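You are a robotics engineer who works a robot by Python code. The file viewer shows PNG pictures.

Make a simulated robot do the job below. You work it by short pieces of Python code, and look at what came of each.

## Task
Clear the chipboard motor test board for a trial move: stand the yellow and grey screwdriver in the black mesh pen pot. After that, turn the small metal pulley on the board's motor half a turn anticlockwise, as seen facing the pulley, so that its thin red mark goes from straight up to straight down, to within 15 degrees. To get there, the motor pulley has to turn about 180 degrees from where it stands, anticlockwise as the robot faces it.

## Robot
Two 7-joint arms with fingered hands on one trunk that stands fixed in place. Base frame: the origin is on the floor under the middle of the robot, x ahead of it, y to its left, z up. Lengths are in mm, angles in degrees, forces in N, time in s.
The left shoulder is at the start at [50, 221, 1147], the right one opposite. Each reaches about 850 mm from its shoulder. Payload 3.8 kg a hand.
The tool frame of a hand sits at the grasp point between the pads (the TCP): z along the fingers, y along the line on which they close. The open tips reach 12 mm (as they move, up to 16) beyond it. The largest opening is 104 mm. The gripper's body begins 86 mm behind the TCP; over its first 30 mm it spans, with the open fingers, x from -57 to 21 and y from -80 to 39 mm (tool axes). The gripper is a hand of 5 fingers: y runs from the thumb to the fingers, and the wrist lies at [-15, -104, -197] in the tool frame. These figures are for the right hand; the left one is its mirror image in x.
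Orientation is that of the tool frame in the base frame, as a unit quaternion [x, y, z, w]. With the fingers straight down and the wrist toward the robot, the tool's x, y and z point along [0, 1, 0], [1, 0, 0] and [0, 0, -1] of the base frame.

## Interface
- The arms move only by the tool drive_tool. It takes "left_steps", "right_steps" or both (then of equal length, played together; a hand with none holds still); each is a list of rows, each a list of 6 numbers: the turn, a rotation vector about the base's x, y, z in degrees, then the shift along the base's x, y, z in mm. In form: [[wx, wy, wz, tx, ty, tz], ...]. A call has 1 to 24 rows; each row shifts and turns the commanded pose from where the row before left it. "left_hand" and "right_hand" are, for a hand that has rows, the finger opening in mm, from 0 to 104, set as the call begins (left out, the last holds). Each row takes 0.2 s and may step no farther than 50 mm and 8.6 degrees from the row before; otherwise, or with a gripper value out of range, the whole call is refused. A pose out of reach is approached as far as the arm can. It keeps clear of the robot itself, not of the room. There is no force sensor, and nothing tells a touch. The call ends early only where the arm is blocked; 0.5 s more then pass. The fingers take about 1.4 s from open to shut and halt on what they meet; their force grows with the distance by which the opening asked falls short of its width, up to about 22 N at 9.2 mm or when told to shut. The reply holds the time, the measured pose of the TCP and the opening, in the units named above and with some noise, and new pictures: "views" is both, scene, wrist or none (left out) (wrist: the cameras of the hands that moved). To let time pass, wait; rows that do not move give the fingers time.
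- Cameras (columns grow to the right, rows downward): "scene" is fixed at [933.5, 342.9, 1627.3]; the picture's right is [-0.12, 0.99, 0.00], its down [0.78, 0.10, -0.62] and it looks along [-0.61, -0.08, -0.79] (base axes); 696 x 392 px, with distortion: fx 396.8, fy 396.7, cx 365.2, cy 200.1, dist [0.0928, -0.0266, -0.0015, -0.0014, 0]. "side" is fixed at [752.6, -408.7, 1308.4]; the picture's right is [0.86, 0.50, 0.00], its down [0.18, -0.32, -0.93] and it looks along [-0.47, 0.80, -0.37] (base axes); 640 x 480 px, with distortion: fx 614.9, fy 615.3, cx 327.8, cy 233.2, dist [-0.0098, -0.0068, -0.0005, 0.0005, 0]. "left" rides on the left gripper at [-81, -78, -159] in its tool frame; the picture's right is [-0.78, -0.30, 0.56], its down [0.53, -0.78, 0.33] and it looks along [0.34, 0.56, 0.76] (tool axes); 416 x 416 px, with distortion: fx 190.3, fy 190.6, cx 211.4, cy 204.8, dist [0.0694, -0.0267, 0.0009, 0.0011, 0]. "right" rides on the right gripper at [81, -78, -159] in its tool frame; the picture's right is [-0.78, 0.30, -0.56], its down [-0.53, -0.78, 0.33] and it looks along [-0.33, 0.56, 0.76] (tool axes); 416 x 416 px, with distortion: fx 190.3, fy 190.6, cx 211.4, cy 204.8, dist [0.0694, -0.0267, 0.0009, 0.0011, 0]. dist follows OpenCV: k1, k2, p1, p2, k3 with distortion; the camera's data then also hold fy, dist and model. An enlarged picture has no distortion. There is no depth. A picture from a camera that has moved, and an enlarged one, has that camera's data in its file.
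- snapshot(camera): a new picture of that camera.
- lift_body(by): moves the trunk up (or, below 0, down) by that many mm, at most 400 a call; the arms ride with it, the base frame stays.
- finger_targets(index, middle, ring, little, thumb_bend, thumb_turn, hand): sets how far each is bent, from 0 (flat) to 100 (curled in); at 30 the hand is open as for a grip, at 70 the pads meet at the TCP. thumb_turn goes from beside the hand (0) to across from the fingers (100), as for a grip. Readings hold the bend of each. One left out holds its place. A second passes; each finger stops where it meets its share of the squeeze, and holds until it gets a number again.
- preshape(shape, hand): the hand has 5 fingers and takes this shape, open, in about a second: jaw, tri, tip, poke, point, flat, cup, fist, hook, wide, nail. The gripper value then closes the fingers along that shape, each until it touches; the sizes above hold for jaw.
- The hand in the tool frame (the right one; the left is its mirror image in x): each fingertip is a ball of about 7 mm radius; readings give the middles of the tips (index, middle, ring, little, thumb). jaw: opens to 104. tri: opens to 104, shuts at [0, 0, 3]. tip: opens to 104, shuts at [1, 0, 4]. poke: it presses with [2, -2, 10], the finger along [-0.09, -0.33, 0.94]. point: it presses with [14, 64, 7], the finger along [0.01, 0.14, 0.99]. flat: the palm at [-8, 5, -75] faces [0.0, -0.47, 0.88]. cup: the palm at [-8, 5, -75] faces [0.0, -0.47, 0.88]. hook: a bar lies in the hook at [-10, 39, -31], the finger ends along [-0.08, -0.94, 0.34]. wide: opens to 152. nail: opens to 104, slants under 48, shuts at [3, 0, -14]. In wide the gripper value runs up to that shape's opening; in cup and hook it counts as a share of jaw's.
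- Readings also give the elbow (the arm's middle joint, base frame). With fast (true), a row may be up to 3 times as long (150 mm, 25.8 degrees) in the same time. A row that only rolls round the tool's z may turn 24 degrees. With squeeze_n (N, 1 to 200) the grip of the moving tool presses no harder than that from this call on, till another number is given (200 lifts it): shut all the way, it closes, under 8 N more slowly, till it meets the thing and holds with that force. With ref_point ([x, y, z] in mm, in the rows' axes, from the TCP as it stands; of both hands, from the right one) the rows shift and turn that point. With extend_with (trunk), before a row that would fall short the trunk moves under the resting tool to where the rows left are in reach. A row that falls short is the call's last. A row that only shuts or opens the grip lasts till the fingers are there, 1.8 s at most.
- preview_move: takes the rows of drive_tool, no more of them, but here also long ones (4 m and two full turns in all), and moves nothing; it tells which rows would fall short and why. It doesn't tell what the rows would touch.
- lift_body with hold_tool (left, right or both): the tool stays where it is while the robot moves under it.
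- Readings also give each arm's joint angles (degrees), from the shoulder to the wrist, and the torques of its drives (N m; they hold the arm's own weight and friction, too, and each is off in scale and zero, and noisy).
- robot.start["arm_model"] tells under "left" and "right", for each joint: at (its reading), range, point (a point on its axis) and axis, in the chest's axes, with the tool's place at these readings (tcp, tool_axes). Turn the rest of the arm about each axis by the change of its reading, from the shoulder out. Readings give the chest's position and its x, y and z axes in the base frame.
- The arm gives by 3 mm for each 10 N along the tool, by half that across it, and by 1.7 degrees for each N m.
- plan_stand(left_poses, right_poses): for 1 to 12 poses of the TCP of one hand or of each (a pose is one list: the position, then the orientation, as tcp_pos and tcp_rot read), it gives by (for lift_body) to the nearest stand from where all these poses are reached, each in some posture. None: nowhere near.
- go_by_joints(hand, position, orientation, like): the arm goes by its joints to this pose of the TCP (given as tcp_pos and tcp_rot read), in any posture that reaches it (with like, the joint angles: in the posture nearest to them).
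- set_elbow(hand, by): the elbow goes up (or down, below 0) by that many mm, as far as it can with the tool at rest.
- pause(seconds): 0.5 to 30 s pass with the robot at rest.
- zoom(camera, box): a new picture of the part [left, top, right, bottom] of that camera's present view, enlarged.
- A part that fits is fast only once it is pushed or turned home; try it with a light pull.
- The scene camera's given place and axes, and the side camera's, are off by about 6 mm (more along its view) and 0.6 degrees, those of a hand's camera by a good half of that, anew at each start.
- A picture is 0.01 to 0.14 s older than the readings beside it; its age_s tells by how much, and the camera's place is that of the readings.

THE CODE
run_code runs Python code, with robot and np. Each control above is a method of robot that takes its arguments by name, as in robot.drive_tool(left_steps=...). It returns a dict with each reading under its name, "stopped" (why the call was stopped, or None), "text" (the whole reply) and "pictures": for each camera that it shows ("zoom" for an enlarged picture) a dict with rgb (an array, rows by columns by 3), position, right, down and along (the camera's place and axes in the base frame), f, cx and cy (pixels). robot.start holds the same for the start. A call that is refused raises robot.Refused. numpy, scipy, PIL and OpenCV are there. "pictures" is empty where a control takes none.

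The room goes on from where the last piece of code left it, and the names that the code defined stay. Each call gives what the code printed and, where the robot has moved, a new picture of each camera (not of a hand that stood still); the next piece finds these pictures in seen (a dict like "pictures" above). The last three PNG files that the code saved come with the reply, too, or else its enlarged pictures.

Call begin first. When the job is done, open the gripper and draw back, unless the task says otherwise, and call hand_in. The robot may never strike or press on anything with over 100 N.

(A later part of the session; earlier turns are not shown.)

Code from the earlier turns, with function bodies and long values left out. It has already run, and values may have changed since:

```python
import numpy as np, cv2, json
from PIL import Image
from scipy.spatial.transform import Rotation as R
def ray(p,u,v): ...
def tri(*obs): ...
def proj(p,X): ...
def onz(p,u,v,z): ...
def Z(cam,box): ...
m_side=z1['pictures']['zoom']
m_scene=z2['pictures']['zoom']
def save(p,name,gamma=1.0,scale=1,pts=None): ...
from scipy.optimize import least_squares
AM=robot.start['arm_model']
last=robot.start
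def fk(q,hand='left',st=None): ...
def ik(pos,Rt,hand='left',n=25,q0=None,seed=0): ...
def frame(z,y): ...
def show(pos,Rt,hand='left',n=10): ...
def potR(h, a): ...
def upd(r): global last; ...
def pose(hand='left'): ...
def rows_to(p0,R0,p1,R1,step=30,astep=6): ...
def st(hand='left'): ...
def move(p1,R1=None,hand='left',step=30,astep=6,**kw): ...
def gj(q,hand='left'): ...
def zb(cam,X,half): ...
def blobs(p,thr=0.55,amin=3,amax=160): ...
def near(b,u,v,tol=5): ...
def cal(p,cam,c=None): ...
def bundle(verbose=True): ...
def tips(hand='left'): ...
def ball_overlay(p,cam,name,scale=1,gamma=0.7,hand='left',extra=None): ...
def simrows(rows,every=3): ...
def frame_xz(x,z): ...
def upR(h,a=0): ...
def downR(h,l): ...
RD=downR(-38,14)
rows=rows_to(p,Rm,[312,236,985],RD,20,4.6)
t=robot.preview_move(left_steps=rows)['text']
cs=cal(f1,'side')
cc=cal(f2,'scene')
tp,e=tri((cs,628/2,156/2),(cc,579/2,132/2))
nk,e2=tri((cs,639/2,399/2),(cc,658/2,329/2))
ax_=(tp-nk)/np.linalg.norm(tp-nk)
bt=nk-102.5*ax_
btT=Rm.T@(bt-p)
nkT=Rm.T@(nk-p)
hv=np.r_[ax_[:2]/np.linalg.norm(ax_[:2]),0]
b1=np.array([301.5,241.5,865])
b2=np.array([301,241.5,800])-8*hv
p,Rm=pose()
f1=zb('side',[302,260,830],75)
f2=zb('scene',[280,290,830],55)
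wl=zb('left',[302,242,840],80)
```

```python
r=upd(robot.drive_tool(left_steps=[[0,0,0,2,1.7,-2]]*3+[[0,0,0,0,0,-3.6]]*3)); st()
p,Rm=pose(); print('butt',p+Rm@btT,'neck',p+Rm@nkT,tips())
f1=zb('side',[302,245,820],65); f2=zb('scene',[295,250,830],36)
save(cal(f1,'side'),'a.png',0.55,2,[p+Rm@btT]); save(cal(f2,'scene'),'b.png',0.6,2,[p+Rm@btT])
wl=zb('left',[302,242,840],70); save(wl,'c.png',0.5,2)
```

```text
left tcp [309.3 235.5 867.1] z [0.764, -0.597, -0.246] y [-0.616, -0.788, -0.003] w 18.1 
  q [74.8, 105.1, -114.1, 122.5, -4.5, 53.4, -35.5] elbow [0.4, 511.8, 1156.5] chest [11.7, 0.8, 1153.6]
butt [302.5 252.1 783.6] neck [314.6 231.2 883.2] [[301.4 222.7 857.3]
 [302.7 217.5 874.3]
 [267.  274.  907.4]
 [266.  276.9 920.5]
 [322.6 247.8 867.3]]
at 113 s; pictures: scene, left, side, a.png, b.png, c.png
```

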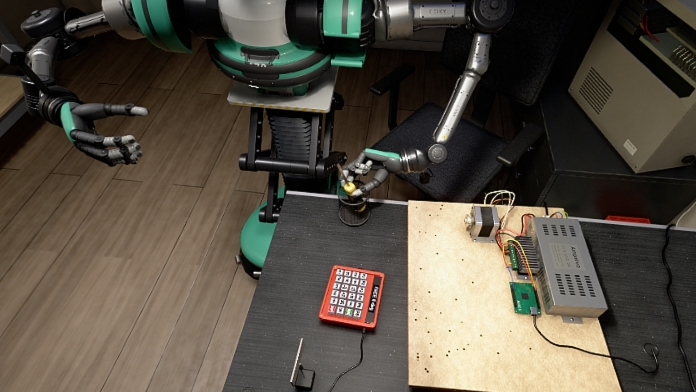

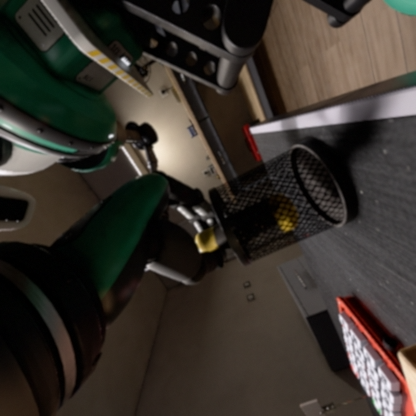

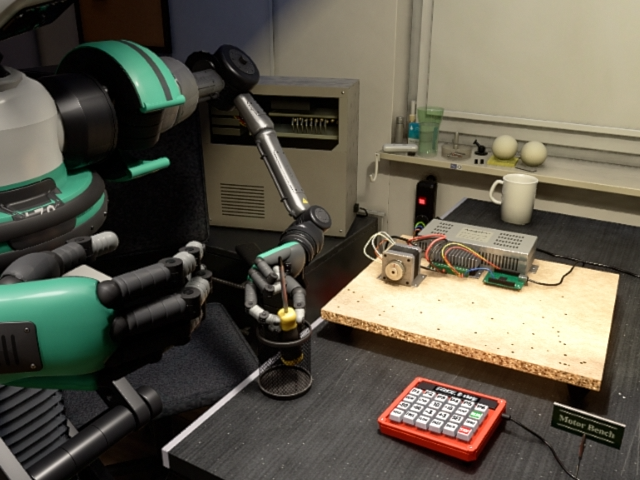

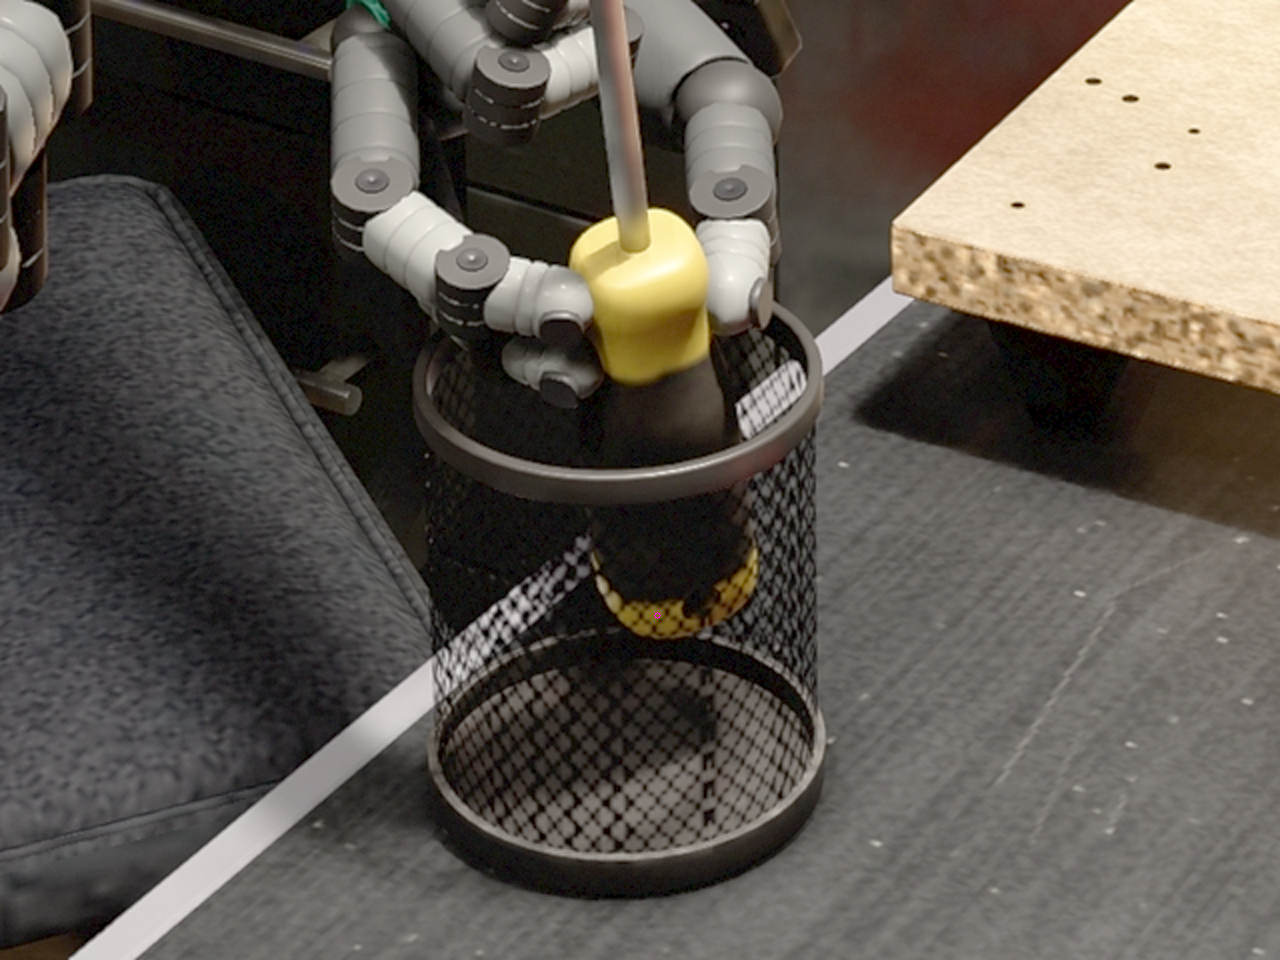

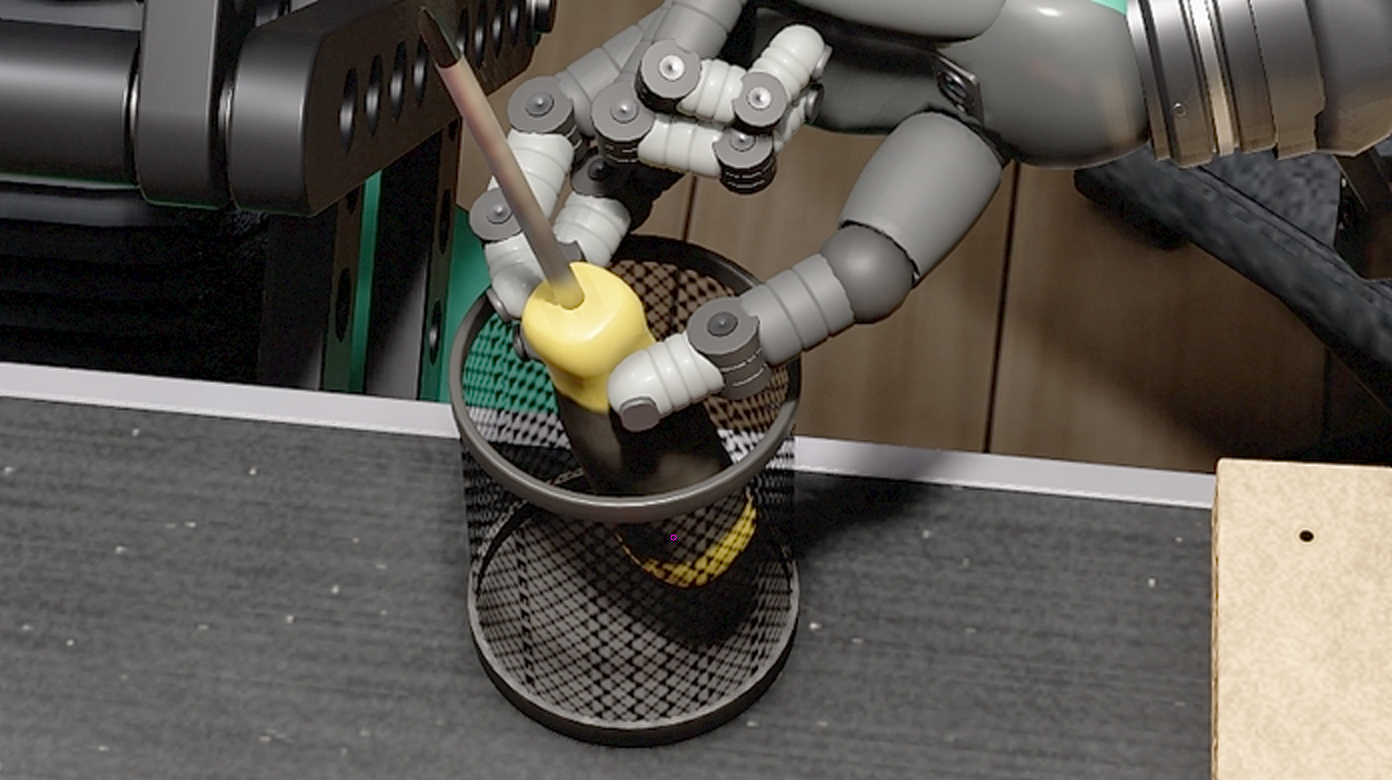

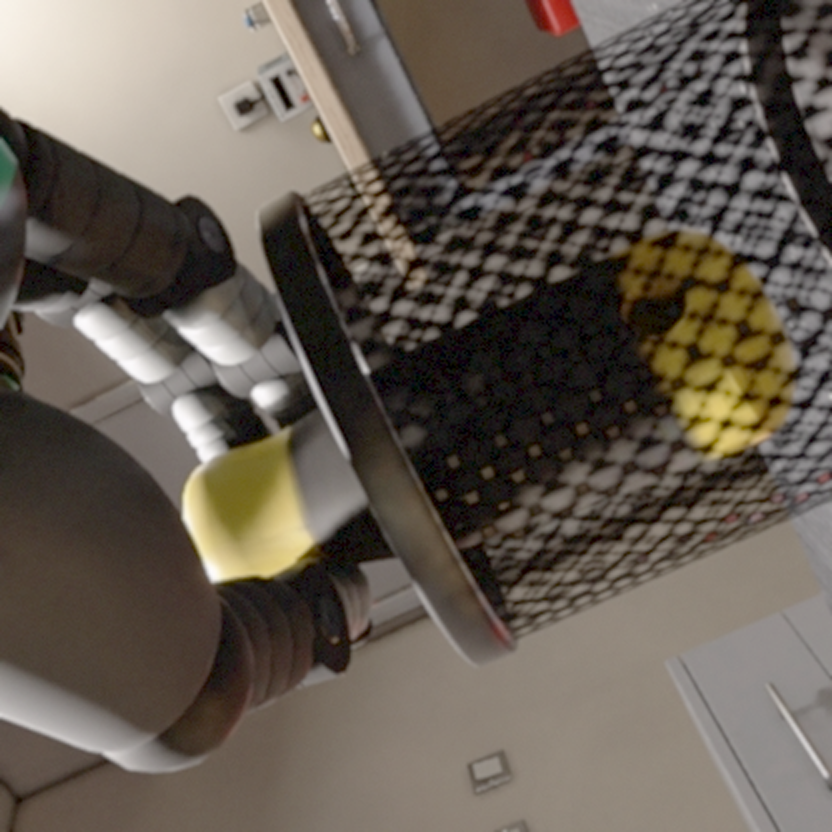

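```python
r=upd(robot.drive_tool(left_steps=[[0,0,0,0,0,-3.5]])); st()
ims=[]
for w in (15,18.5,22,25.2,28.5,32):
    r=upd(robot.drive_tool(left_steps=[[0]*6]*4,left_hand=w)); print(w,last['left_width'])
    f=Z('side',[235,270,335,405]); ims.append((255*(f['rgb'][:,140:500]/255.)**0.6).astype(np.uint8))
Image.fromarray(np.vstack([np.hstack(ims[:3]),np.hstack(ims[3:])])).save('a.png')
```

```text
left tcp [309.1 237.1 863.2] z [0.764, -0.597, -0.246] y [-0.616, -0.788, -0.003] w 18.1 
  q [74.6, 104.6, -114.5, 122.0, -4.2, 53.4, -36.2] elbow [-0.0, 509.5, 1155.9] chest [11.7, 0.8, 1153.6]
15 20.3
18.5 20.5
22 22.3
25.2 24.1
28.5 27.3
32 31.1
at 121 s; pictures: scene, left, side, a.png
```

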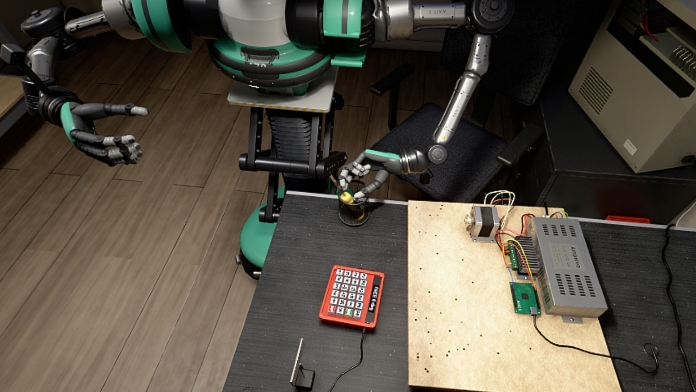

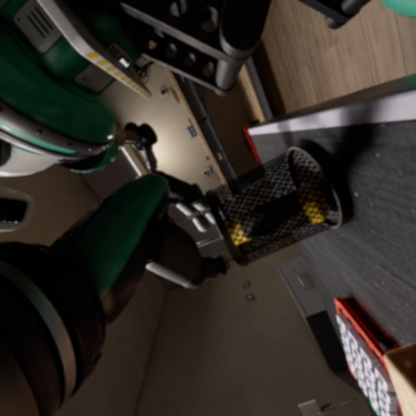

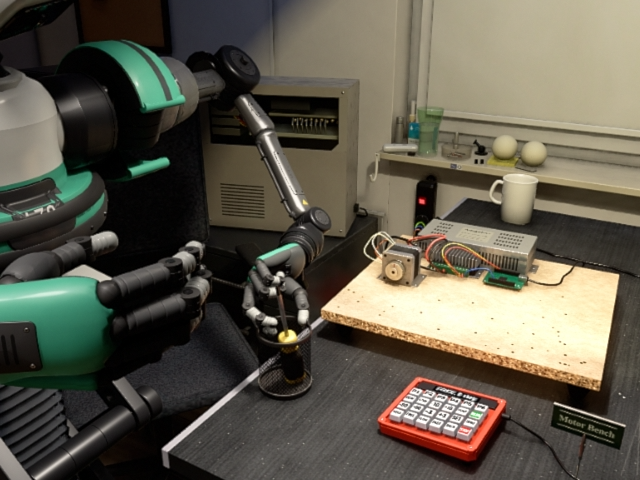

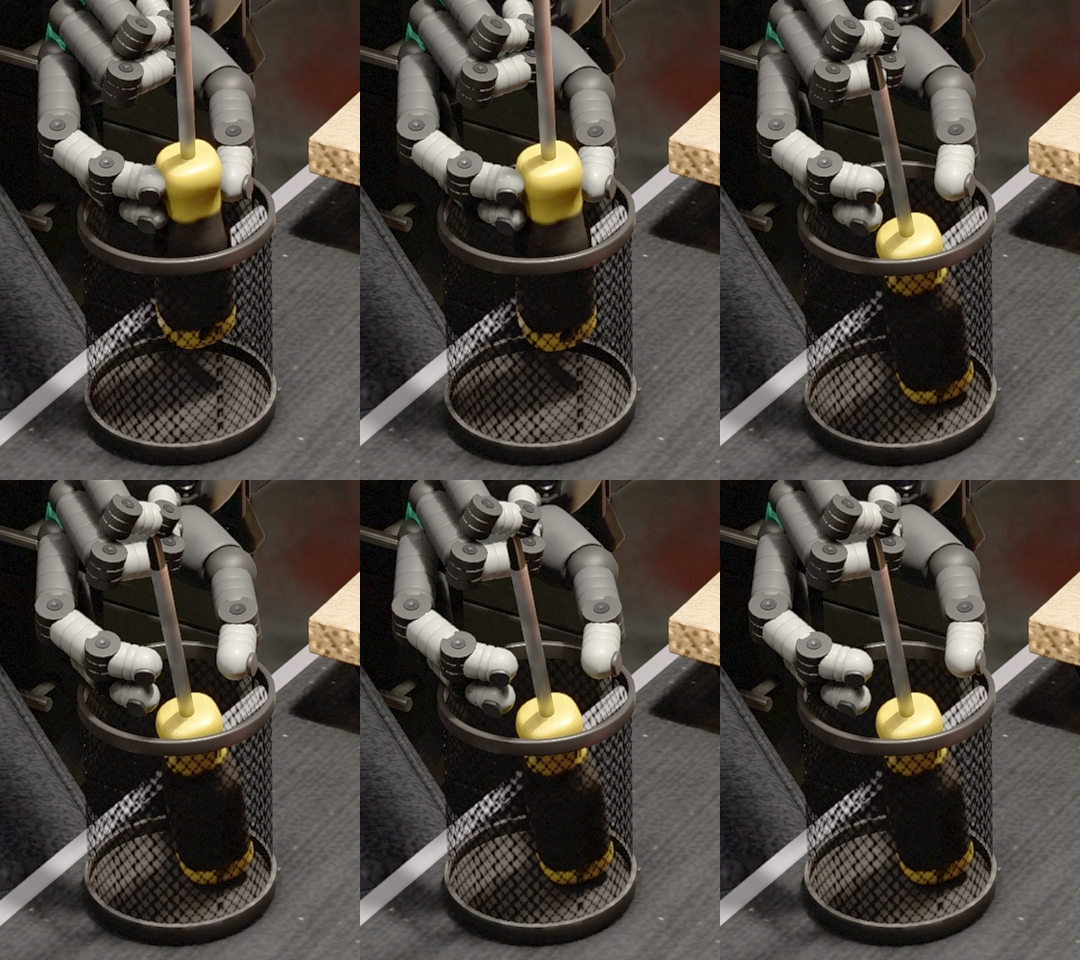

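```python
p,Rm=pose()
move(p+[0,0,8]-10*Rm[:,2],Rm,step=6)
move(p+[0,0,35]-45*Rm[:,2],Rm,step=8,left_hand=45)
p2,_=pose(); rows=rows_to(p2,Rm,[300,300,1040],Rm,15); print(robot.preview_move(left_steps=rows)['text']); simrows(rows)
f1=zb('side',[302,245,850],85); f2=zb('scene',[295,250,850],46)
save(f1,'a.png',0.55,2); save(f2,'b.png',0.6,2)
```

```text
left tcp [301.  242.1 874.5] z [0.764, -0.597, -0.246] y [-0.616, -0.788, -0.003] w 31.1 
  q [78.4, 107.7, -117.0, 123.1, -7.1, 54.8, -33.4] elbow [-17.8, 509.9, 1158.1] chest [10.1, -0.6, 1156.3]
left tcp [274.6 264.1 910.6] z [0.763, -0.598, -0.248] y [-0.618, -0.787, -0.004] w 41.9 
  q [75.8, 118.0, -111.1, 127.1, -10.1, 61.3, -29.0] elbow [-59.6, 493.8, 1184.6] chest [9.8, -0.6, 1156.3]
every row is in reach
left fingertips at the last pose, as now bent (base frame): [[283.0, 276.0, 1028.0], [286.0, 273.0, 1044.0], [267.0, 334.0, 1076.0], [264.0, 338.0, 1088.0], [321.0, 321.0, 1038.0]]
[282.2 274.9 949.4] [ 40.6 121.7 -80.3 128.5   8.3  65.  -40.5] el [ -16.1  484.2 1262. ] wr [ 199.2  472.5 1013.1] cam [193.5 443.8 910.6]
[289.8 285.6 988.2] [ 53.4 125.4 -82.5 128.9   3.8  68.1 -28.5] el [ -51.7  475.4 1255.7] wr [ 206.8  483.3 1051.9] cam [201.1 454.6 949.4]
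[ 297.5  296.4 1027.1] [ 66.  127.5 -83.3 128.3  -0.3  71.5 -15.7] el [ -80.3  469.9 1235.6] wr [ 214.4  494.1 1090.8] cam [208.8 465.4 988.2]
at 124 s; pictures: scene, left, side, a.png, b.png
```

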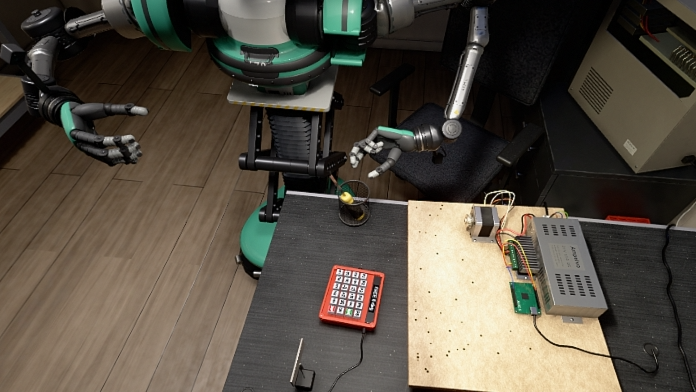

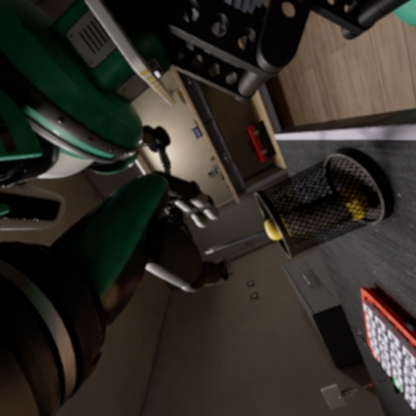

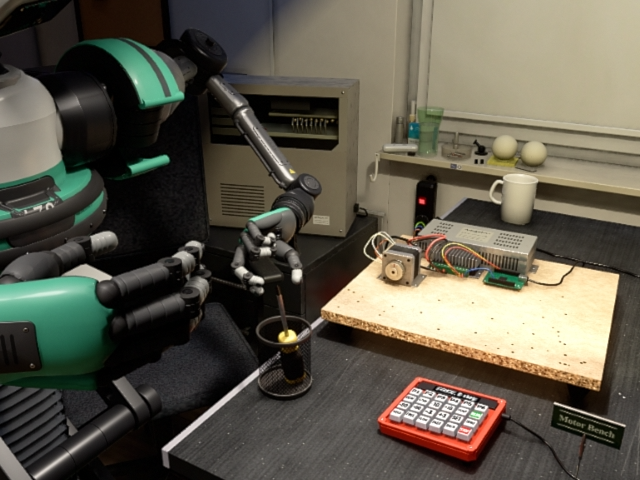

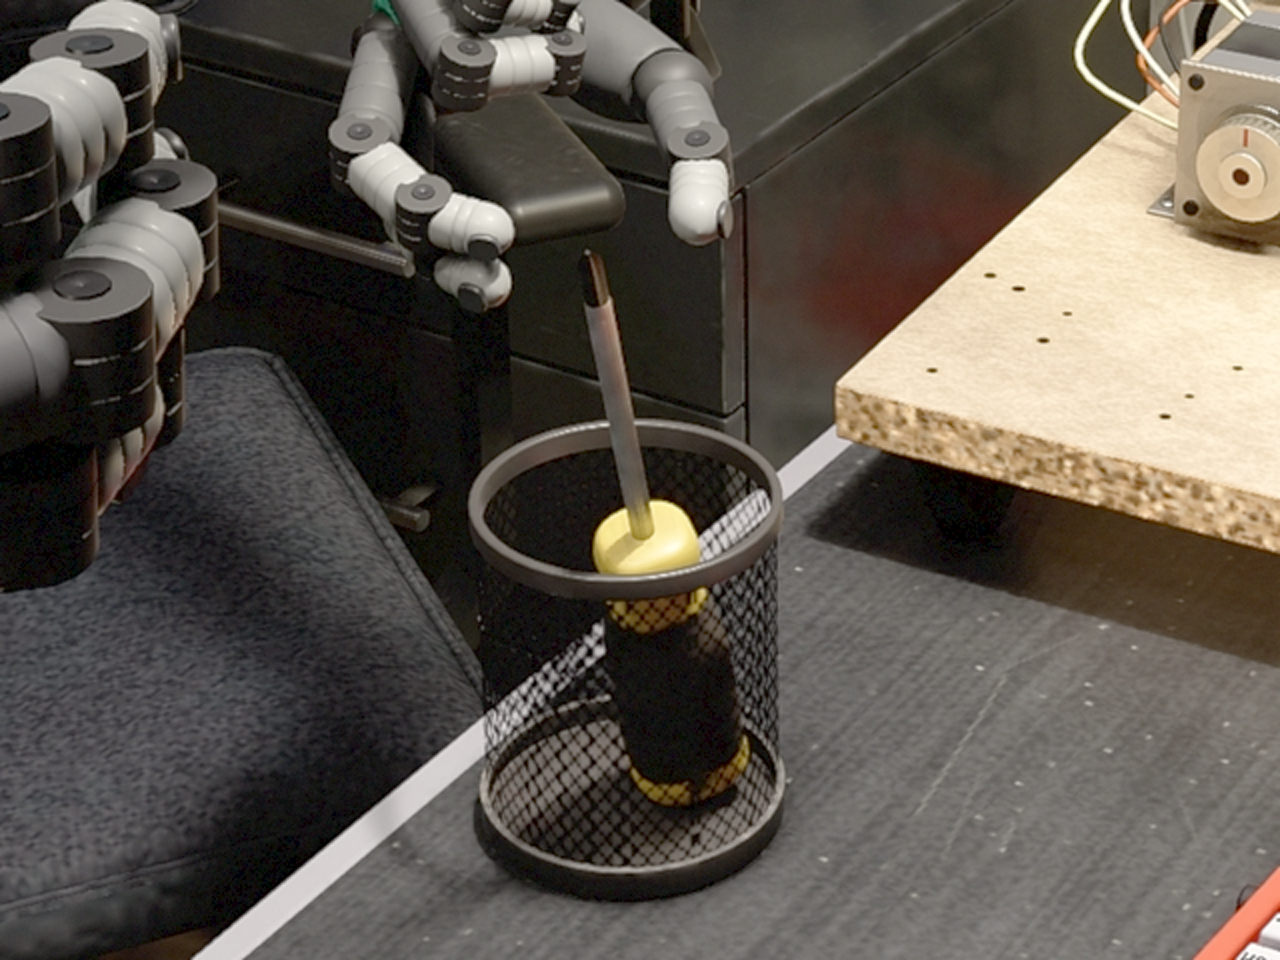

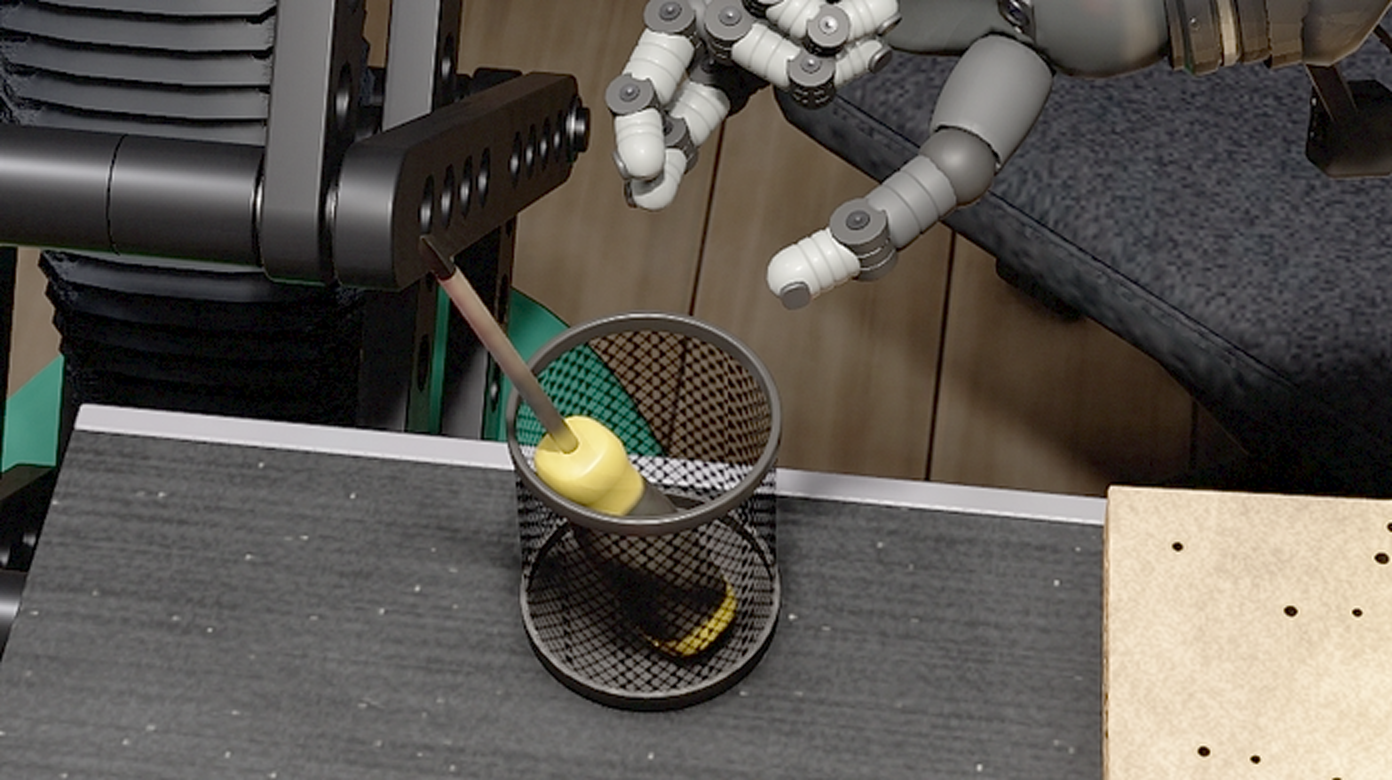

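```python
move([320,320,1050],Rm,step=20)
cs=cal(m_side,'side'); cc=cal(m_scene,'scene')
X=bundle(False)
nrm=np.cross(X['TR']-X['TL'],X['BR']-X['TR']); nrm/=np.linalg.norm(nrm); nrm*=np.sign(nrm[1]); print('plate normal',np.round(nrm,3).tolist(),'centre',(X['TL']+X['BR'])/2,'shaft end',X['SH'])
A=np.array([-0.052,0.9986,0]); E=np.array([A[1],-A[0],0]); U=np.array([0,0,1.])
C0=np.array([351.1,516.1,840.2])
def circ(s,r,n=36): return [C0+s*A+r*(np.cos(t)*E+np.sin(t)*U) for t in np.linspace(0,2*np.pi,n,endpoint=False)]
ex=circ(0,6.5,16)+circ(4,15)+circ(13,15)
def dots(p,name,ex,scale,box=None,gamma=1):
    im=cv2.resize((255*(p['rgb']/255.)**gamma).astype(np.uint8),None,fx=scale,fy=scale,interpolation=cv2.INTER_CUBIC)
    for u,v in proj(p,ex): cv2.circle(im,(int((u+.5)*scale),int((v+.5)*scale)),2,(0,255,255),-1)
    if box: im=im[box[1]*scale:box[3]*scale,box[0]*scale:box[2]*scale]
    Image.fromarray(im).save(name)
dots(cs,'a.png',ex,4,[140,200,340,400]); dots(cc,'b.png',ex,5,[190,120,350,280])
def pulR(th,t):
    t=np.radians(t); R0=frame(-U*np.cos(t)+A*np.sin(t),E)
    return R.from_rotvec(-A*np.radians(th)).as_matrix()@R0
for th in (-35,0,25):
    Rt=pulR(th,50); print(th,'cam',C0+6*A+Rt@[-81,-78,-159]); show(C0+6*A,Rt,n=8)
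```

```text
left tcp [ 320.6  318.5 1048.1] z [0.762, -0.599, -0.247] y [-0.618, -0.786, -0.002] w 41.9 
  q [78.5, 123.6, -85.3, 122.4, -5.1, 74.6, -4.4] elbow [-76.4, 482.1, 1199.6] chest [9.6, 0.1, 1156.0]
plate normal [-0.052, 0.999, 0.013] centre [350.6 531.1 840.4] shaft end [351.1 516.1 840.1]
-35 cam [319.  346.3 917.8]
    [ 130.2   -7.1  147.   118.5 -148.6    9.8  -68.1] elbow [ 308.7  201.  1286. ] wrist [ 352.   380.5 1013.3]
    [ 116.5  -23.   133.3  118.5  -51.6  -14.7 -150.4] elbow [ 318.   126.8 1220.4] wrist [ 352.   380.6 1013.4]
    [  -9.2   62.7    6.1  118.6 -158.6   96.2  171.9] elbow [  38.8  482.1 1017.1] wrist [ 352.   380.6 1013.4]
    [  9.    6.8  25.2 118.6 -24.4 -94.8 -60. ] elbow [ 81.4 268.1 863. ] wrist [ 351.9  380.5 1013.3]
    [ -25.2  122.6   -7.6  118.6 -125.5   62.  -146. ] elbow [ 157.7  469.1 1264.1] wrist [ 352.   380.5 1013.4]
0 cam [281.9 344.4 880.4]
    [-20.9  17.1  26.7 131.8 -10.7 -63.4 -19.4] elbow [-60.3 319.6 896.9] wrist [253.8 375.4 978.4]
25 cam [272.3 343.9 843.6]
    [ 101.2  -13.5  142.8  130.2 -150.6   80.1    6.1] elbow [ 337.9  170.2 1144.3] wrist [205.3 372.9 921.3]
    [  95.4  -20.3  138.   130.2   32.7  -75.9 -166.9] elbow [ 328.4  138.2 1116.7] wrist [205.2 372.9 921.5]
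    [-32.6  12.   26.5 130.2 -34.1 -34.7  16.4] elbow [-114.6  294.6  918.5] wrist [205.2 372.9 921.3]
at 126 s; pictures: scene, left, side, a.png, b.png
```

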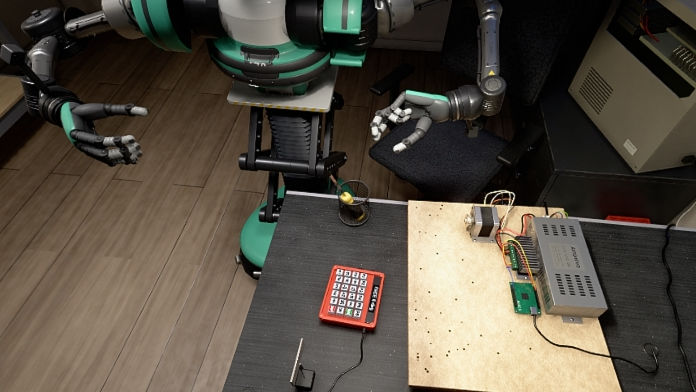

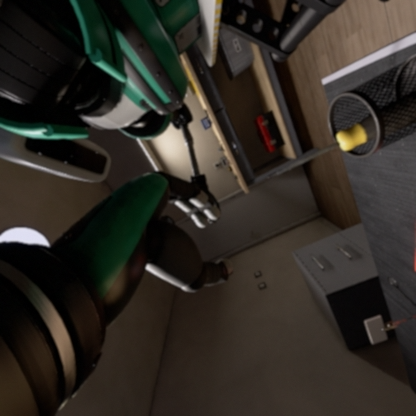

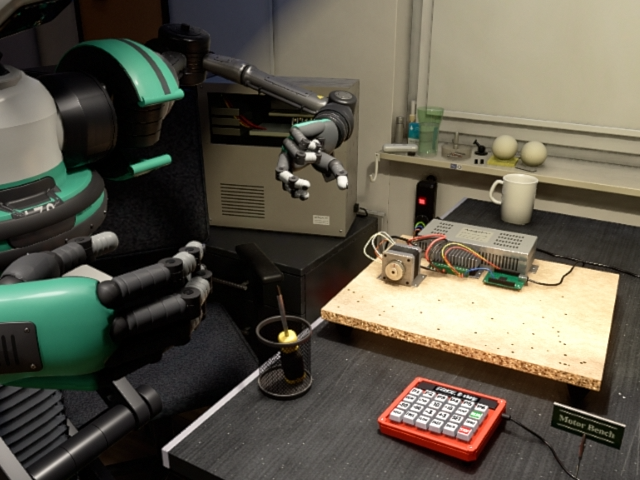

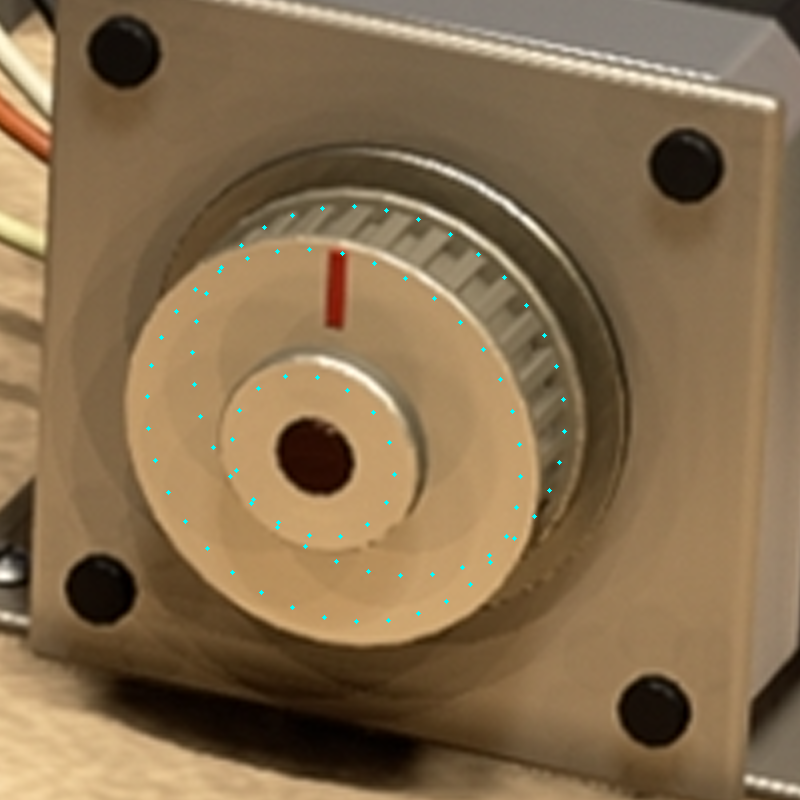

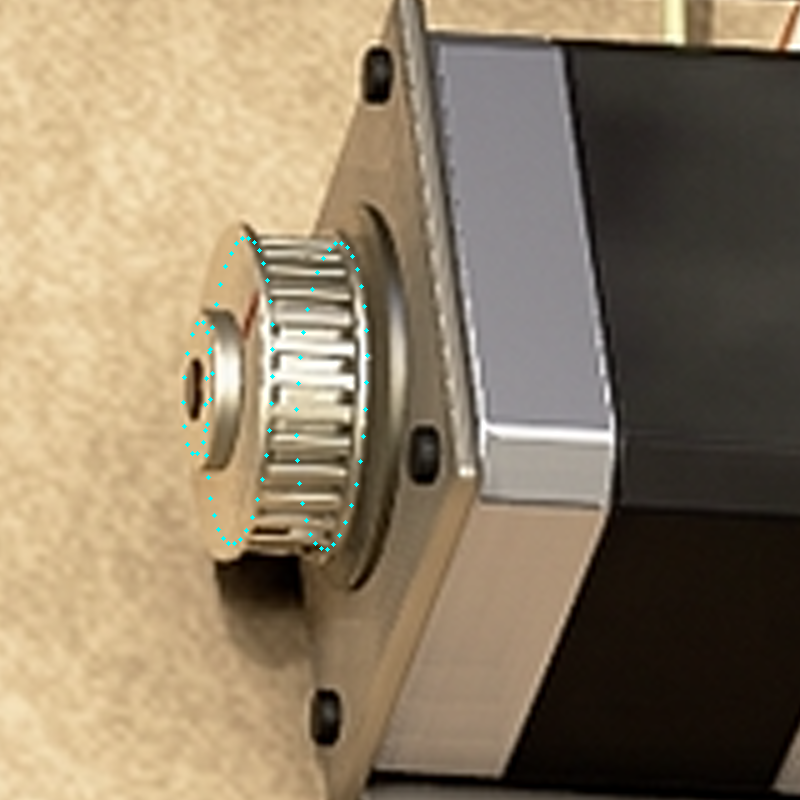

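```python
PC=C0+6.5*A
def ik_el(pos,Rt,el,q0,hand='left'):
    rg=np.array(AM[hand]['range'])
    def res(q):
        p,Rm,pts=fk(q,hand)
        return np.r_[p-pos,200*R.from_matrix(Rm@Rt.T).as_rotvec(),0.01*(pts[3]-el)]
    r=least_squares(res,np.clip(q0,rg[:,0]+1,rg[:,1]-1),bounds=(rg[:,0],rg[:,1]),max_nfev=100)
    return r.x,np.linalg.norm(r.fun[:6])
for t in (40,50,60):
  for el in ([-60,330,900],[-20,450,980]):
    print('t',t,el); q=np.array([-20,30,27,131,0,-70,-19.])
    for th in (-45,-30,-15,0,15,30):
        Rt=pulR(th,t); q,e=ik_el(PC-3.5*Rt[:,2],Rt,np.array(el),q); print('  ',th,q,round(e,1),fk(q)[2][3])
```

```text
t 40 [-60, 330, 900]
   -45 [  11.8   30.9   14.1  107.8   -1.4 -112.9  -41.1] 0.0 [ 94.5 377.5 906.7]
   -30 [   1.7   29.    21.2  118.3    2.2 -101.9  -34.2] 0.0 [ 49.4 372.1 899.2]
   -15 [ -9.   25.   27.6 126.6   4.1 -87.1 -27.6] 0.0 [ -1.1 357.2 895.7]
   0 [-19.5  19.5  32.1 131.9   4.1 -68.5 -20.6] 0.0 [-52.7 333.4 899.5]
   15 [-28.6  14.   33.8 133.4   0.3 -47.  -10.7] 0.0 [-97.2 307.8 911.6]
   30 [-35.3  10.8  32.5 130.9 -16.4 -26.   11.9] 0.0 [-127.2  291.4  926.9]
t 40 [-20, 450, 980]
   -45 [   7.3   53.7    2.5  107.8   24.2 -108.8  -19.3] 0.0 [ 77.  457.3 978.9]
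   -30 [ -8.4  52.3  15.7 118.3  22.  -97.2 -12.2] 0.0 [ 27.9 457.  977.6]
   -15 [-23.8  48.6  26.3 126.6  17.2 -82.7  -4.2] 0.0 [-24.6 448.7 980.8]
   0 [-37.5  44.2  32.4 131.9   8.4 -65.6   7.7] 0.0 [-74.6 435.9 993.7]
   15 [-49.1  41.9  33.4 133.4  -9.7 -49.7  29.7] 0.0 [-110.7  428.2 1017.6]
   30 [-57.2  43.9  29.7 130.9 -40.7 -44.3  65.6] 0.0 [-121.8  434.  1043.1]
t 50 [-60, 330, 900]
   -45 [   7.5   28.4   12.7  112.4   -9.2 -108.   -46.3] 0.0 [ 76.  365.9 897. ]
   -30 [ -2.   26.5  18.3 121.5  -7.2 -96.6 -37.8] 0.0 [ 32.5 359.8 892.8]
   -15 [-12.1  23.2  23.2 128.4  -7.2 -81.9 -28.7] 0.0 [-15.4 346.6 893.5]
   0 [-21.8  19.   26.2 132.3 -10.7 -64.4 -17.3] 0.0 [-62.5 328.5 901.5]
   15 [-30.   15.5  26.7 132.6 -20.9 -46.3   0.3] 0.0 [-100.9  311.8  915.4]
   30 [-35.6  14.   24.9 129.4 -46.  -33.1  32.6] 0.0 [-124.2  304.   928.9]
t 50 [-20, 450, 980]
   -45 [   3.6   52.7    1.2  112.4   15.4 -106.8  -23.2] 0.0 [ 65.4 453.9 972.9]
   -30 [-10.7  51.7  12.  121.5  11.7 -95.6 -14.2] 0.0 [ 20.2 454.  974.6]
   -15 [-24.8  49.2  20.5 128.3   5.  -82.4  -3.2] 0.0 [-26.5 448.7 981.7]
   0 [-37.3  46.7  24.9 132.3  -6.5 -68.6  12.6] 0.0 [-67.6 442.2 997.1]
   15 [-47.   46.3  24.8 132.6 -25.1 -58.8  36.2] 0.0 [ -93.2  440.9 1018.1]
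   30 [-52.1  48.7  20.3 129.4 -48.  -58.7  64.6] 0.0 [ -97.2  447.3 1034.2]
t 60 [-60, 330, 900]
   -45 [   2.5   26.2   11.4  116.3  -16.6 -101.8  -50.7] 0.0 [ 53.4 355.2 889.8]
   -30 [ -6.3  24.4  15.5 123.6 -16.4 -90.1 -40.4] 0.0 [ 12.4 348.9 889.2]
   -15 [-15.3  21.8  18.7 128.6 -19.  -76.1 -28.4] 0.0 [-30.4 338.4 893.8]
   0 [-23.6  19.1  20.3 130.8 -26.2 -61.2 -12.5] 0.0 [-69.5 326.6 903.9]
   15 [-30.   17.4  19.9 129.9 -40.9 -48.6  10.5] 0.0 [-98.3 318.1 916.3]
   30 [-33.6  17.2  17.8 125.9 -64.  -43.1  41.7] 0.0 [-112.8  316.1  925.2]
t 60 [-20, 450, 980]
   -45 [  -0.8   51.9   -0.1  116.3    6.3 -103.9  -26.9] 0.0 [ 51.2 450.9 968.3]
   -30 [-13.3  51.2   8.1 123.6   1.1 -93.5 -15.9] 0.0 [ 11.4 451.4 972.9]
   -15 [-25.3  49.9  14.  128.6  -7.5 -82.3  -2.2] 0.0 [-26.8 449.2 982.5]
   0 [-35.4  49.2  16.2 130.8 -20.3 -72.7  16. ] 0.0 [-56.7 447.6 997.1]
   15 [-41.9  50.   14.6 129.9 -37.  -68.4  38.5] 0.0 [ -71.6  449.5 1011.5]
   30 [-43.5  52.    9.  125.9 -53.8 -71.1  61.3] 0.0 [ -70.3  454.1 1018.1]
at 126 s; pictures: none, as the robot has not moved
```

```python
Rt=pulR(-10,50); hov=np.array([390,470,1000.])
qh,e=ik_el(hov,Rt,np.array([20,420,940]),np.array([0,40,20,125,0,-90,-19.])); print(qh,e)
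q0=np.array(last['left_joint angles'])
for s in np.linspace(0,1,11):
    p,Rm,pts=fk(q0+(qh-q0)*s); print(round(s,1),p,'el',pts[3],'wr',pts[5],'cam',p+Rm@[-81,-78,-159])
```

```text
[   9.5   45.2   14.6  136.     6.6 -109.6  -18.8] 0.011345088664807875
0.0 [ 319.8  319.1 1049.2] el [ -79.5  480.6 1198.7] wr [ 236.4  516.6 1112.9] cam [ 230.7  487.9 1010.4]
0.1 [ 395.3  296.8 1056.4] el [ -38.4  496.5 1202.4] wr [ 281.3  476.2 1126.2] cam [ 289.2  456.5 1021.7]
0.2 [ 460.3  271.1 1072.3] el [   1.9  507.2 1196.5] wr [ 315.9  430.6 1133.4] cam [ 337.8  416.4 1030. ]
0.3 [ 512.3  249.5 1095.7] el [  39.   512.8 1181.3] wr [ 339.2  384.9 1137.6] cam [ 373.9  373.5 1037.5]
0.4 [ 549.8  240.7 1122.5] el [  70.7  513.7 1158.1] wr [ 352.3  343.8 1141.7] cam [ 397.1  333.8 1045.5]
0.5 [ 572.6  251.7 1145.2] el [  95.3  510.  1128.5] wr [ 357.   311.2 1147. ] cam [ 408.2  302.4 1053.9]
0.6 [ 579.6  284.2 1154.8] el [ 111.4  502.2 1094.1] wr [ 356.   289.8 1153.3] cam [ 408.9  282.2 1061. ]
0.7 [ 568.1  333.7 1144.1] el [ 118.3  490.4 1057.1] wr [ 351.2  281.2 1159.2] cam [ 400.6  273.7 1065. ]
0.8 [ 534.2  390.1 1110.4] el [ 115.8  474.9 1019.5] wr [ 343.7  285.2 1162.7] cam [ 384.   275.  1064.5]
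0.9 [ 474.7  439.8 1058.4] el [103.8 456.  983.6] wr [ 333.2  300.5 1161.5] cam [ 359.9  282.5 1059.9]
1.0 [ 390.  470. 1000.] el [ 83.2 433.7 951.5] wr [ 318.6  324.6 1154.3] cam [ 329.3  292.7 1053.1]
at 126 s; pictures: none, as the robot has not moved
```

```python
r=gj(q0+(qh-q0)*0.5); r=gj(qh)
r=upd(robot.preshape(shape='tip',hand='left')); print(last['left_fingertips'],last['left_bend'])
for w in (55,30,48):
    r=upd(robot.drive_tool(left_steps=[[0]*6]*6,left_hand=w)); print(w,last['left_width'],last['left_fingertips'],last['left_bend'])
st()
f1=zb('side',pose()[0],70); f2=zb('scene',pose()[0],45); wl=zb('left',pose()[0],90)
ball_overlay(f1,'side','a.png',2); ball_overlay(f2,'scene','b.png',2); ball_overlay(wl,'left','c.png',2)
```

```text
left tcp [ 572.8  252.3 1145. ] z [0.972, 0.209, 0.106] y [0.217, -0.973, -0.074] w 42.0 
  q [52.9, 86.0, -42.4, 129.8, 2.9, -17.8, -11.7] elbow [92.6, 513.0, 1128.4] chest [12.5, -0.7, 1147.1]
left tcp [391.8 469.2 987.1] z [-0.155, 0.759, -0.632] y [0.982, 0.049, -0.182] w 42.1 
  q [-26.4, 80.2, 37.8, 136.3, 33.7, -97.6, 13.6] elbow [52.7, 511.7, 1104.2] chest [11.7, 0.6, 1147.8]
[[-1.0, 58.0, 1.8], [9.2, -2.8, -42.2], [24.6, -7.3, -55.3], [35.7, -8.2, -62.2], [-0.2, -58.1, 1.7]] [31.0, 90.0, 95.0, 96.0, 35.0, 98.0]
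55 54.6 [[-0.2, 34.6, 4.1], [8.5, -4.6, -46.4], [24.6, -7.3, -55.3], [35.7, -8.2, -62.2], [-0.8, -35.0, 3.1]] [49.0, 93.0, 95.0, 96.0, 49.0, 100.0]
30 28.8 [[0.1, 22.1, 4.2], [8.5, -4.6, -46.4], [24.6, -7.3, -55.3], [37.4, -8.3, -60.9], [0.6, -23.5, 2.8]] [58.0, 93.0, 95.0, 96.0, 59.0, 100.0]
48 45.7 [[-0.3, 30.3, 3.8], [8.5, -4.6, -46.4], [24.6, -7.3, -55.3], [37.4, -8.3, -60.9], [0.6, -31.3, 3.1]] [51.0, 93.0, 95.0, 96.0, 54.0, 100.0]
left tcp [392.4 469.2 989. ] z [-0.155, 0.759, -0.632] y [0.982, 0.049, -0.182] w 45.7 
  q [-26.3, 80.2, 37.7, 136.2, 33.7, -97.6, 13.7] elbow [52.7, 511.7, 1104.2] chest [12.0, 0.6, 1147.8]
at 138 s; pictures: scene, left, side, a.png, b.png, c.png
```

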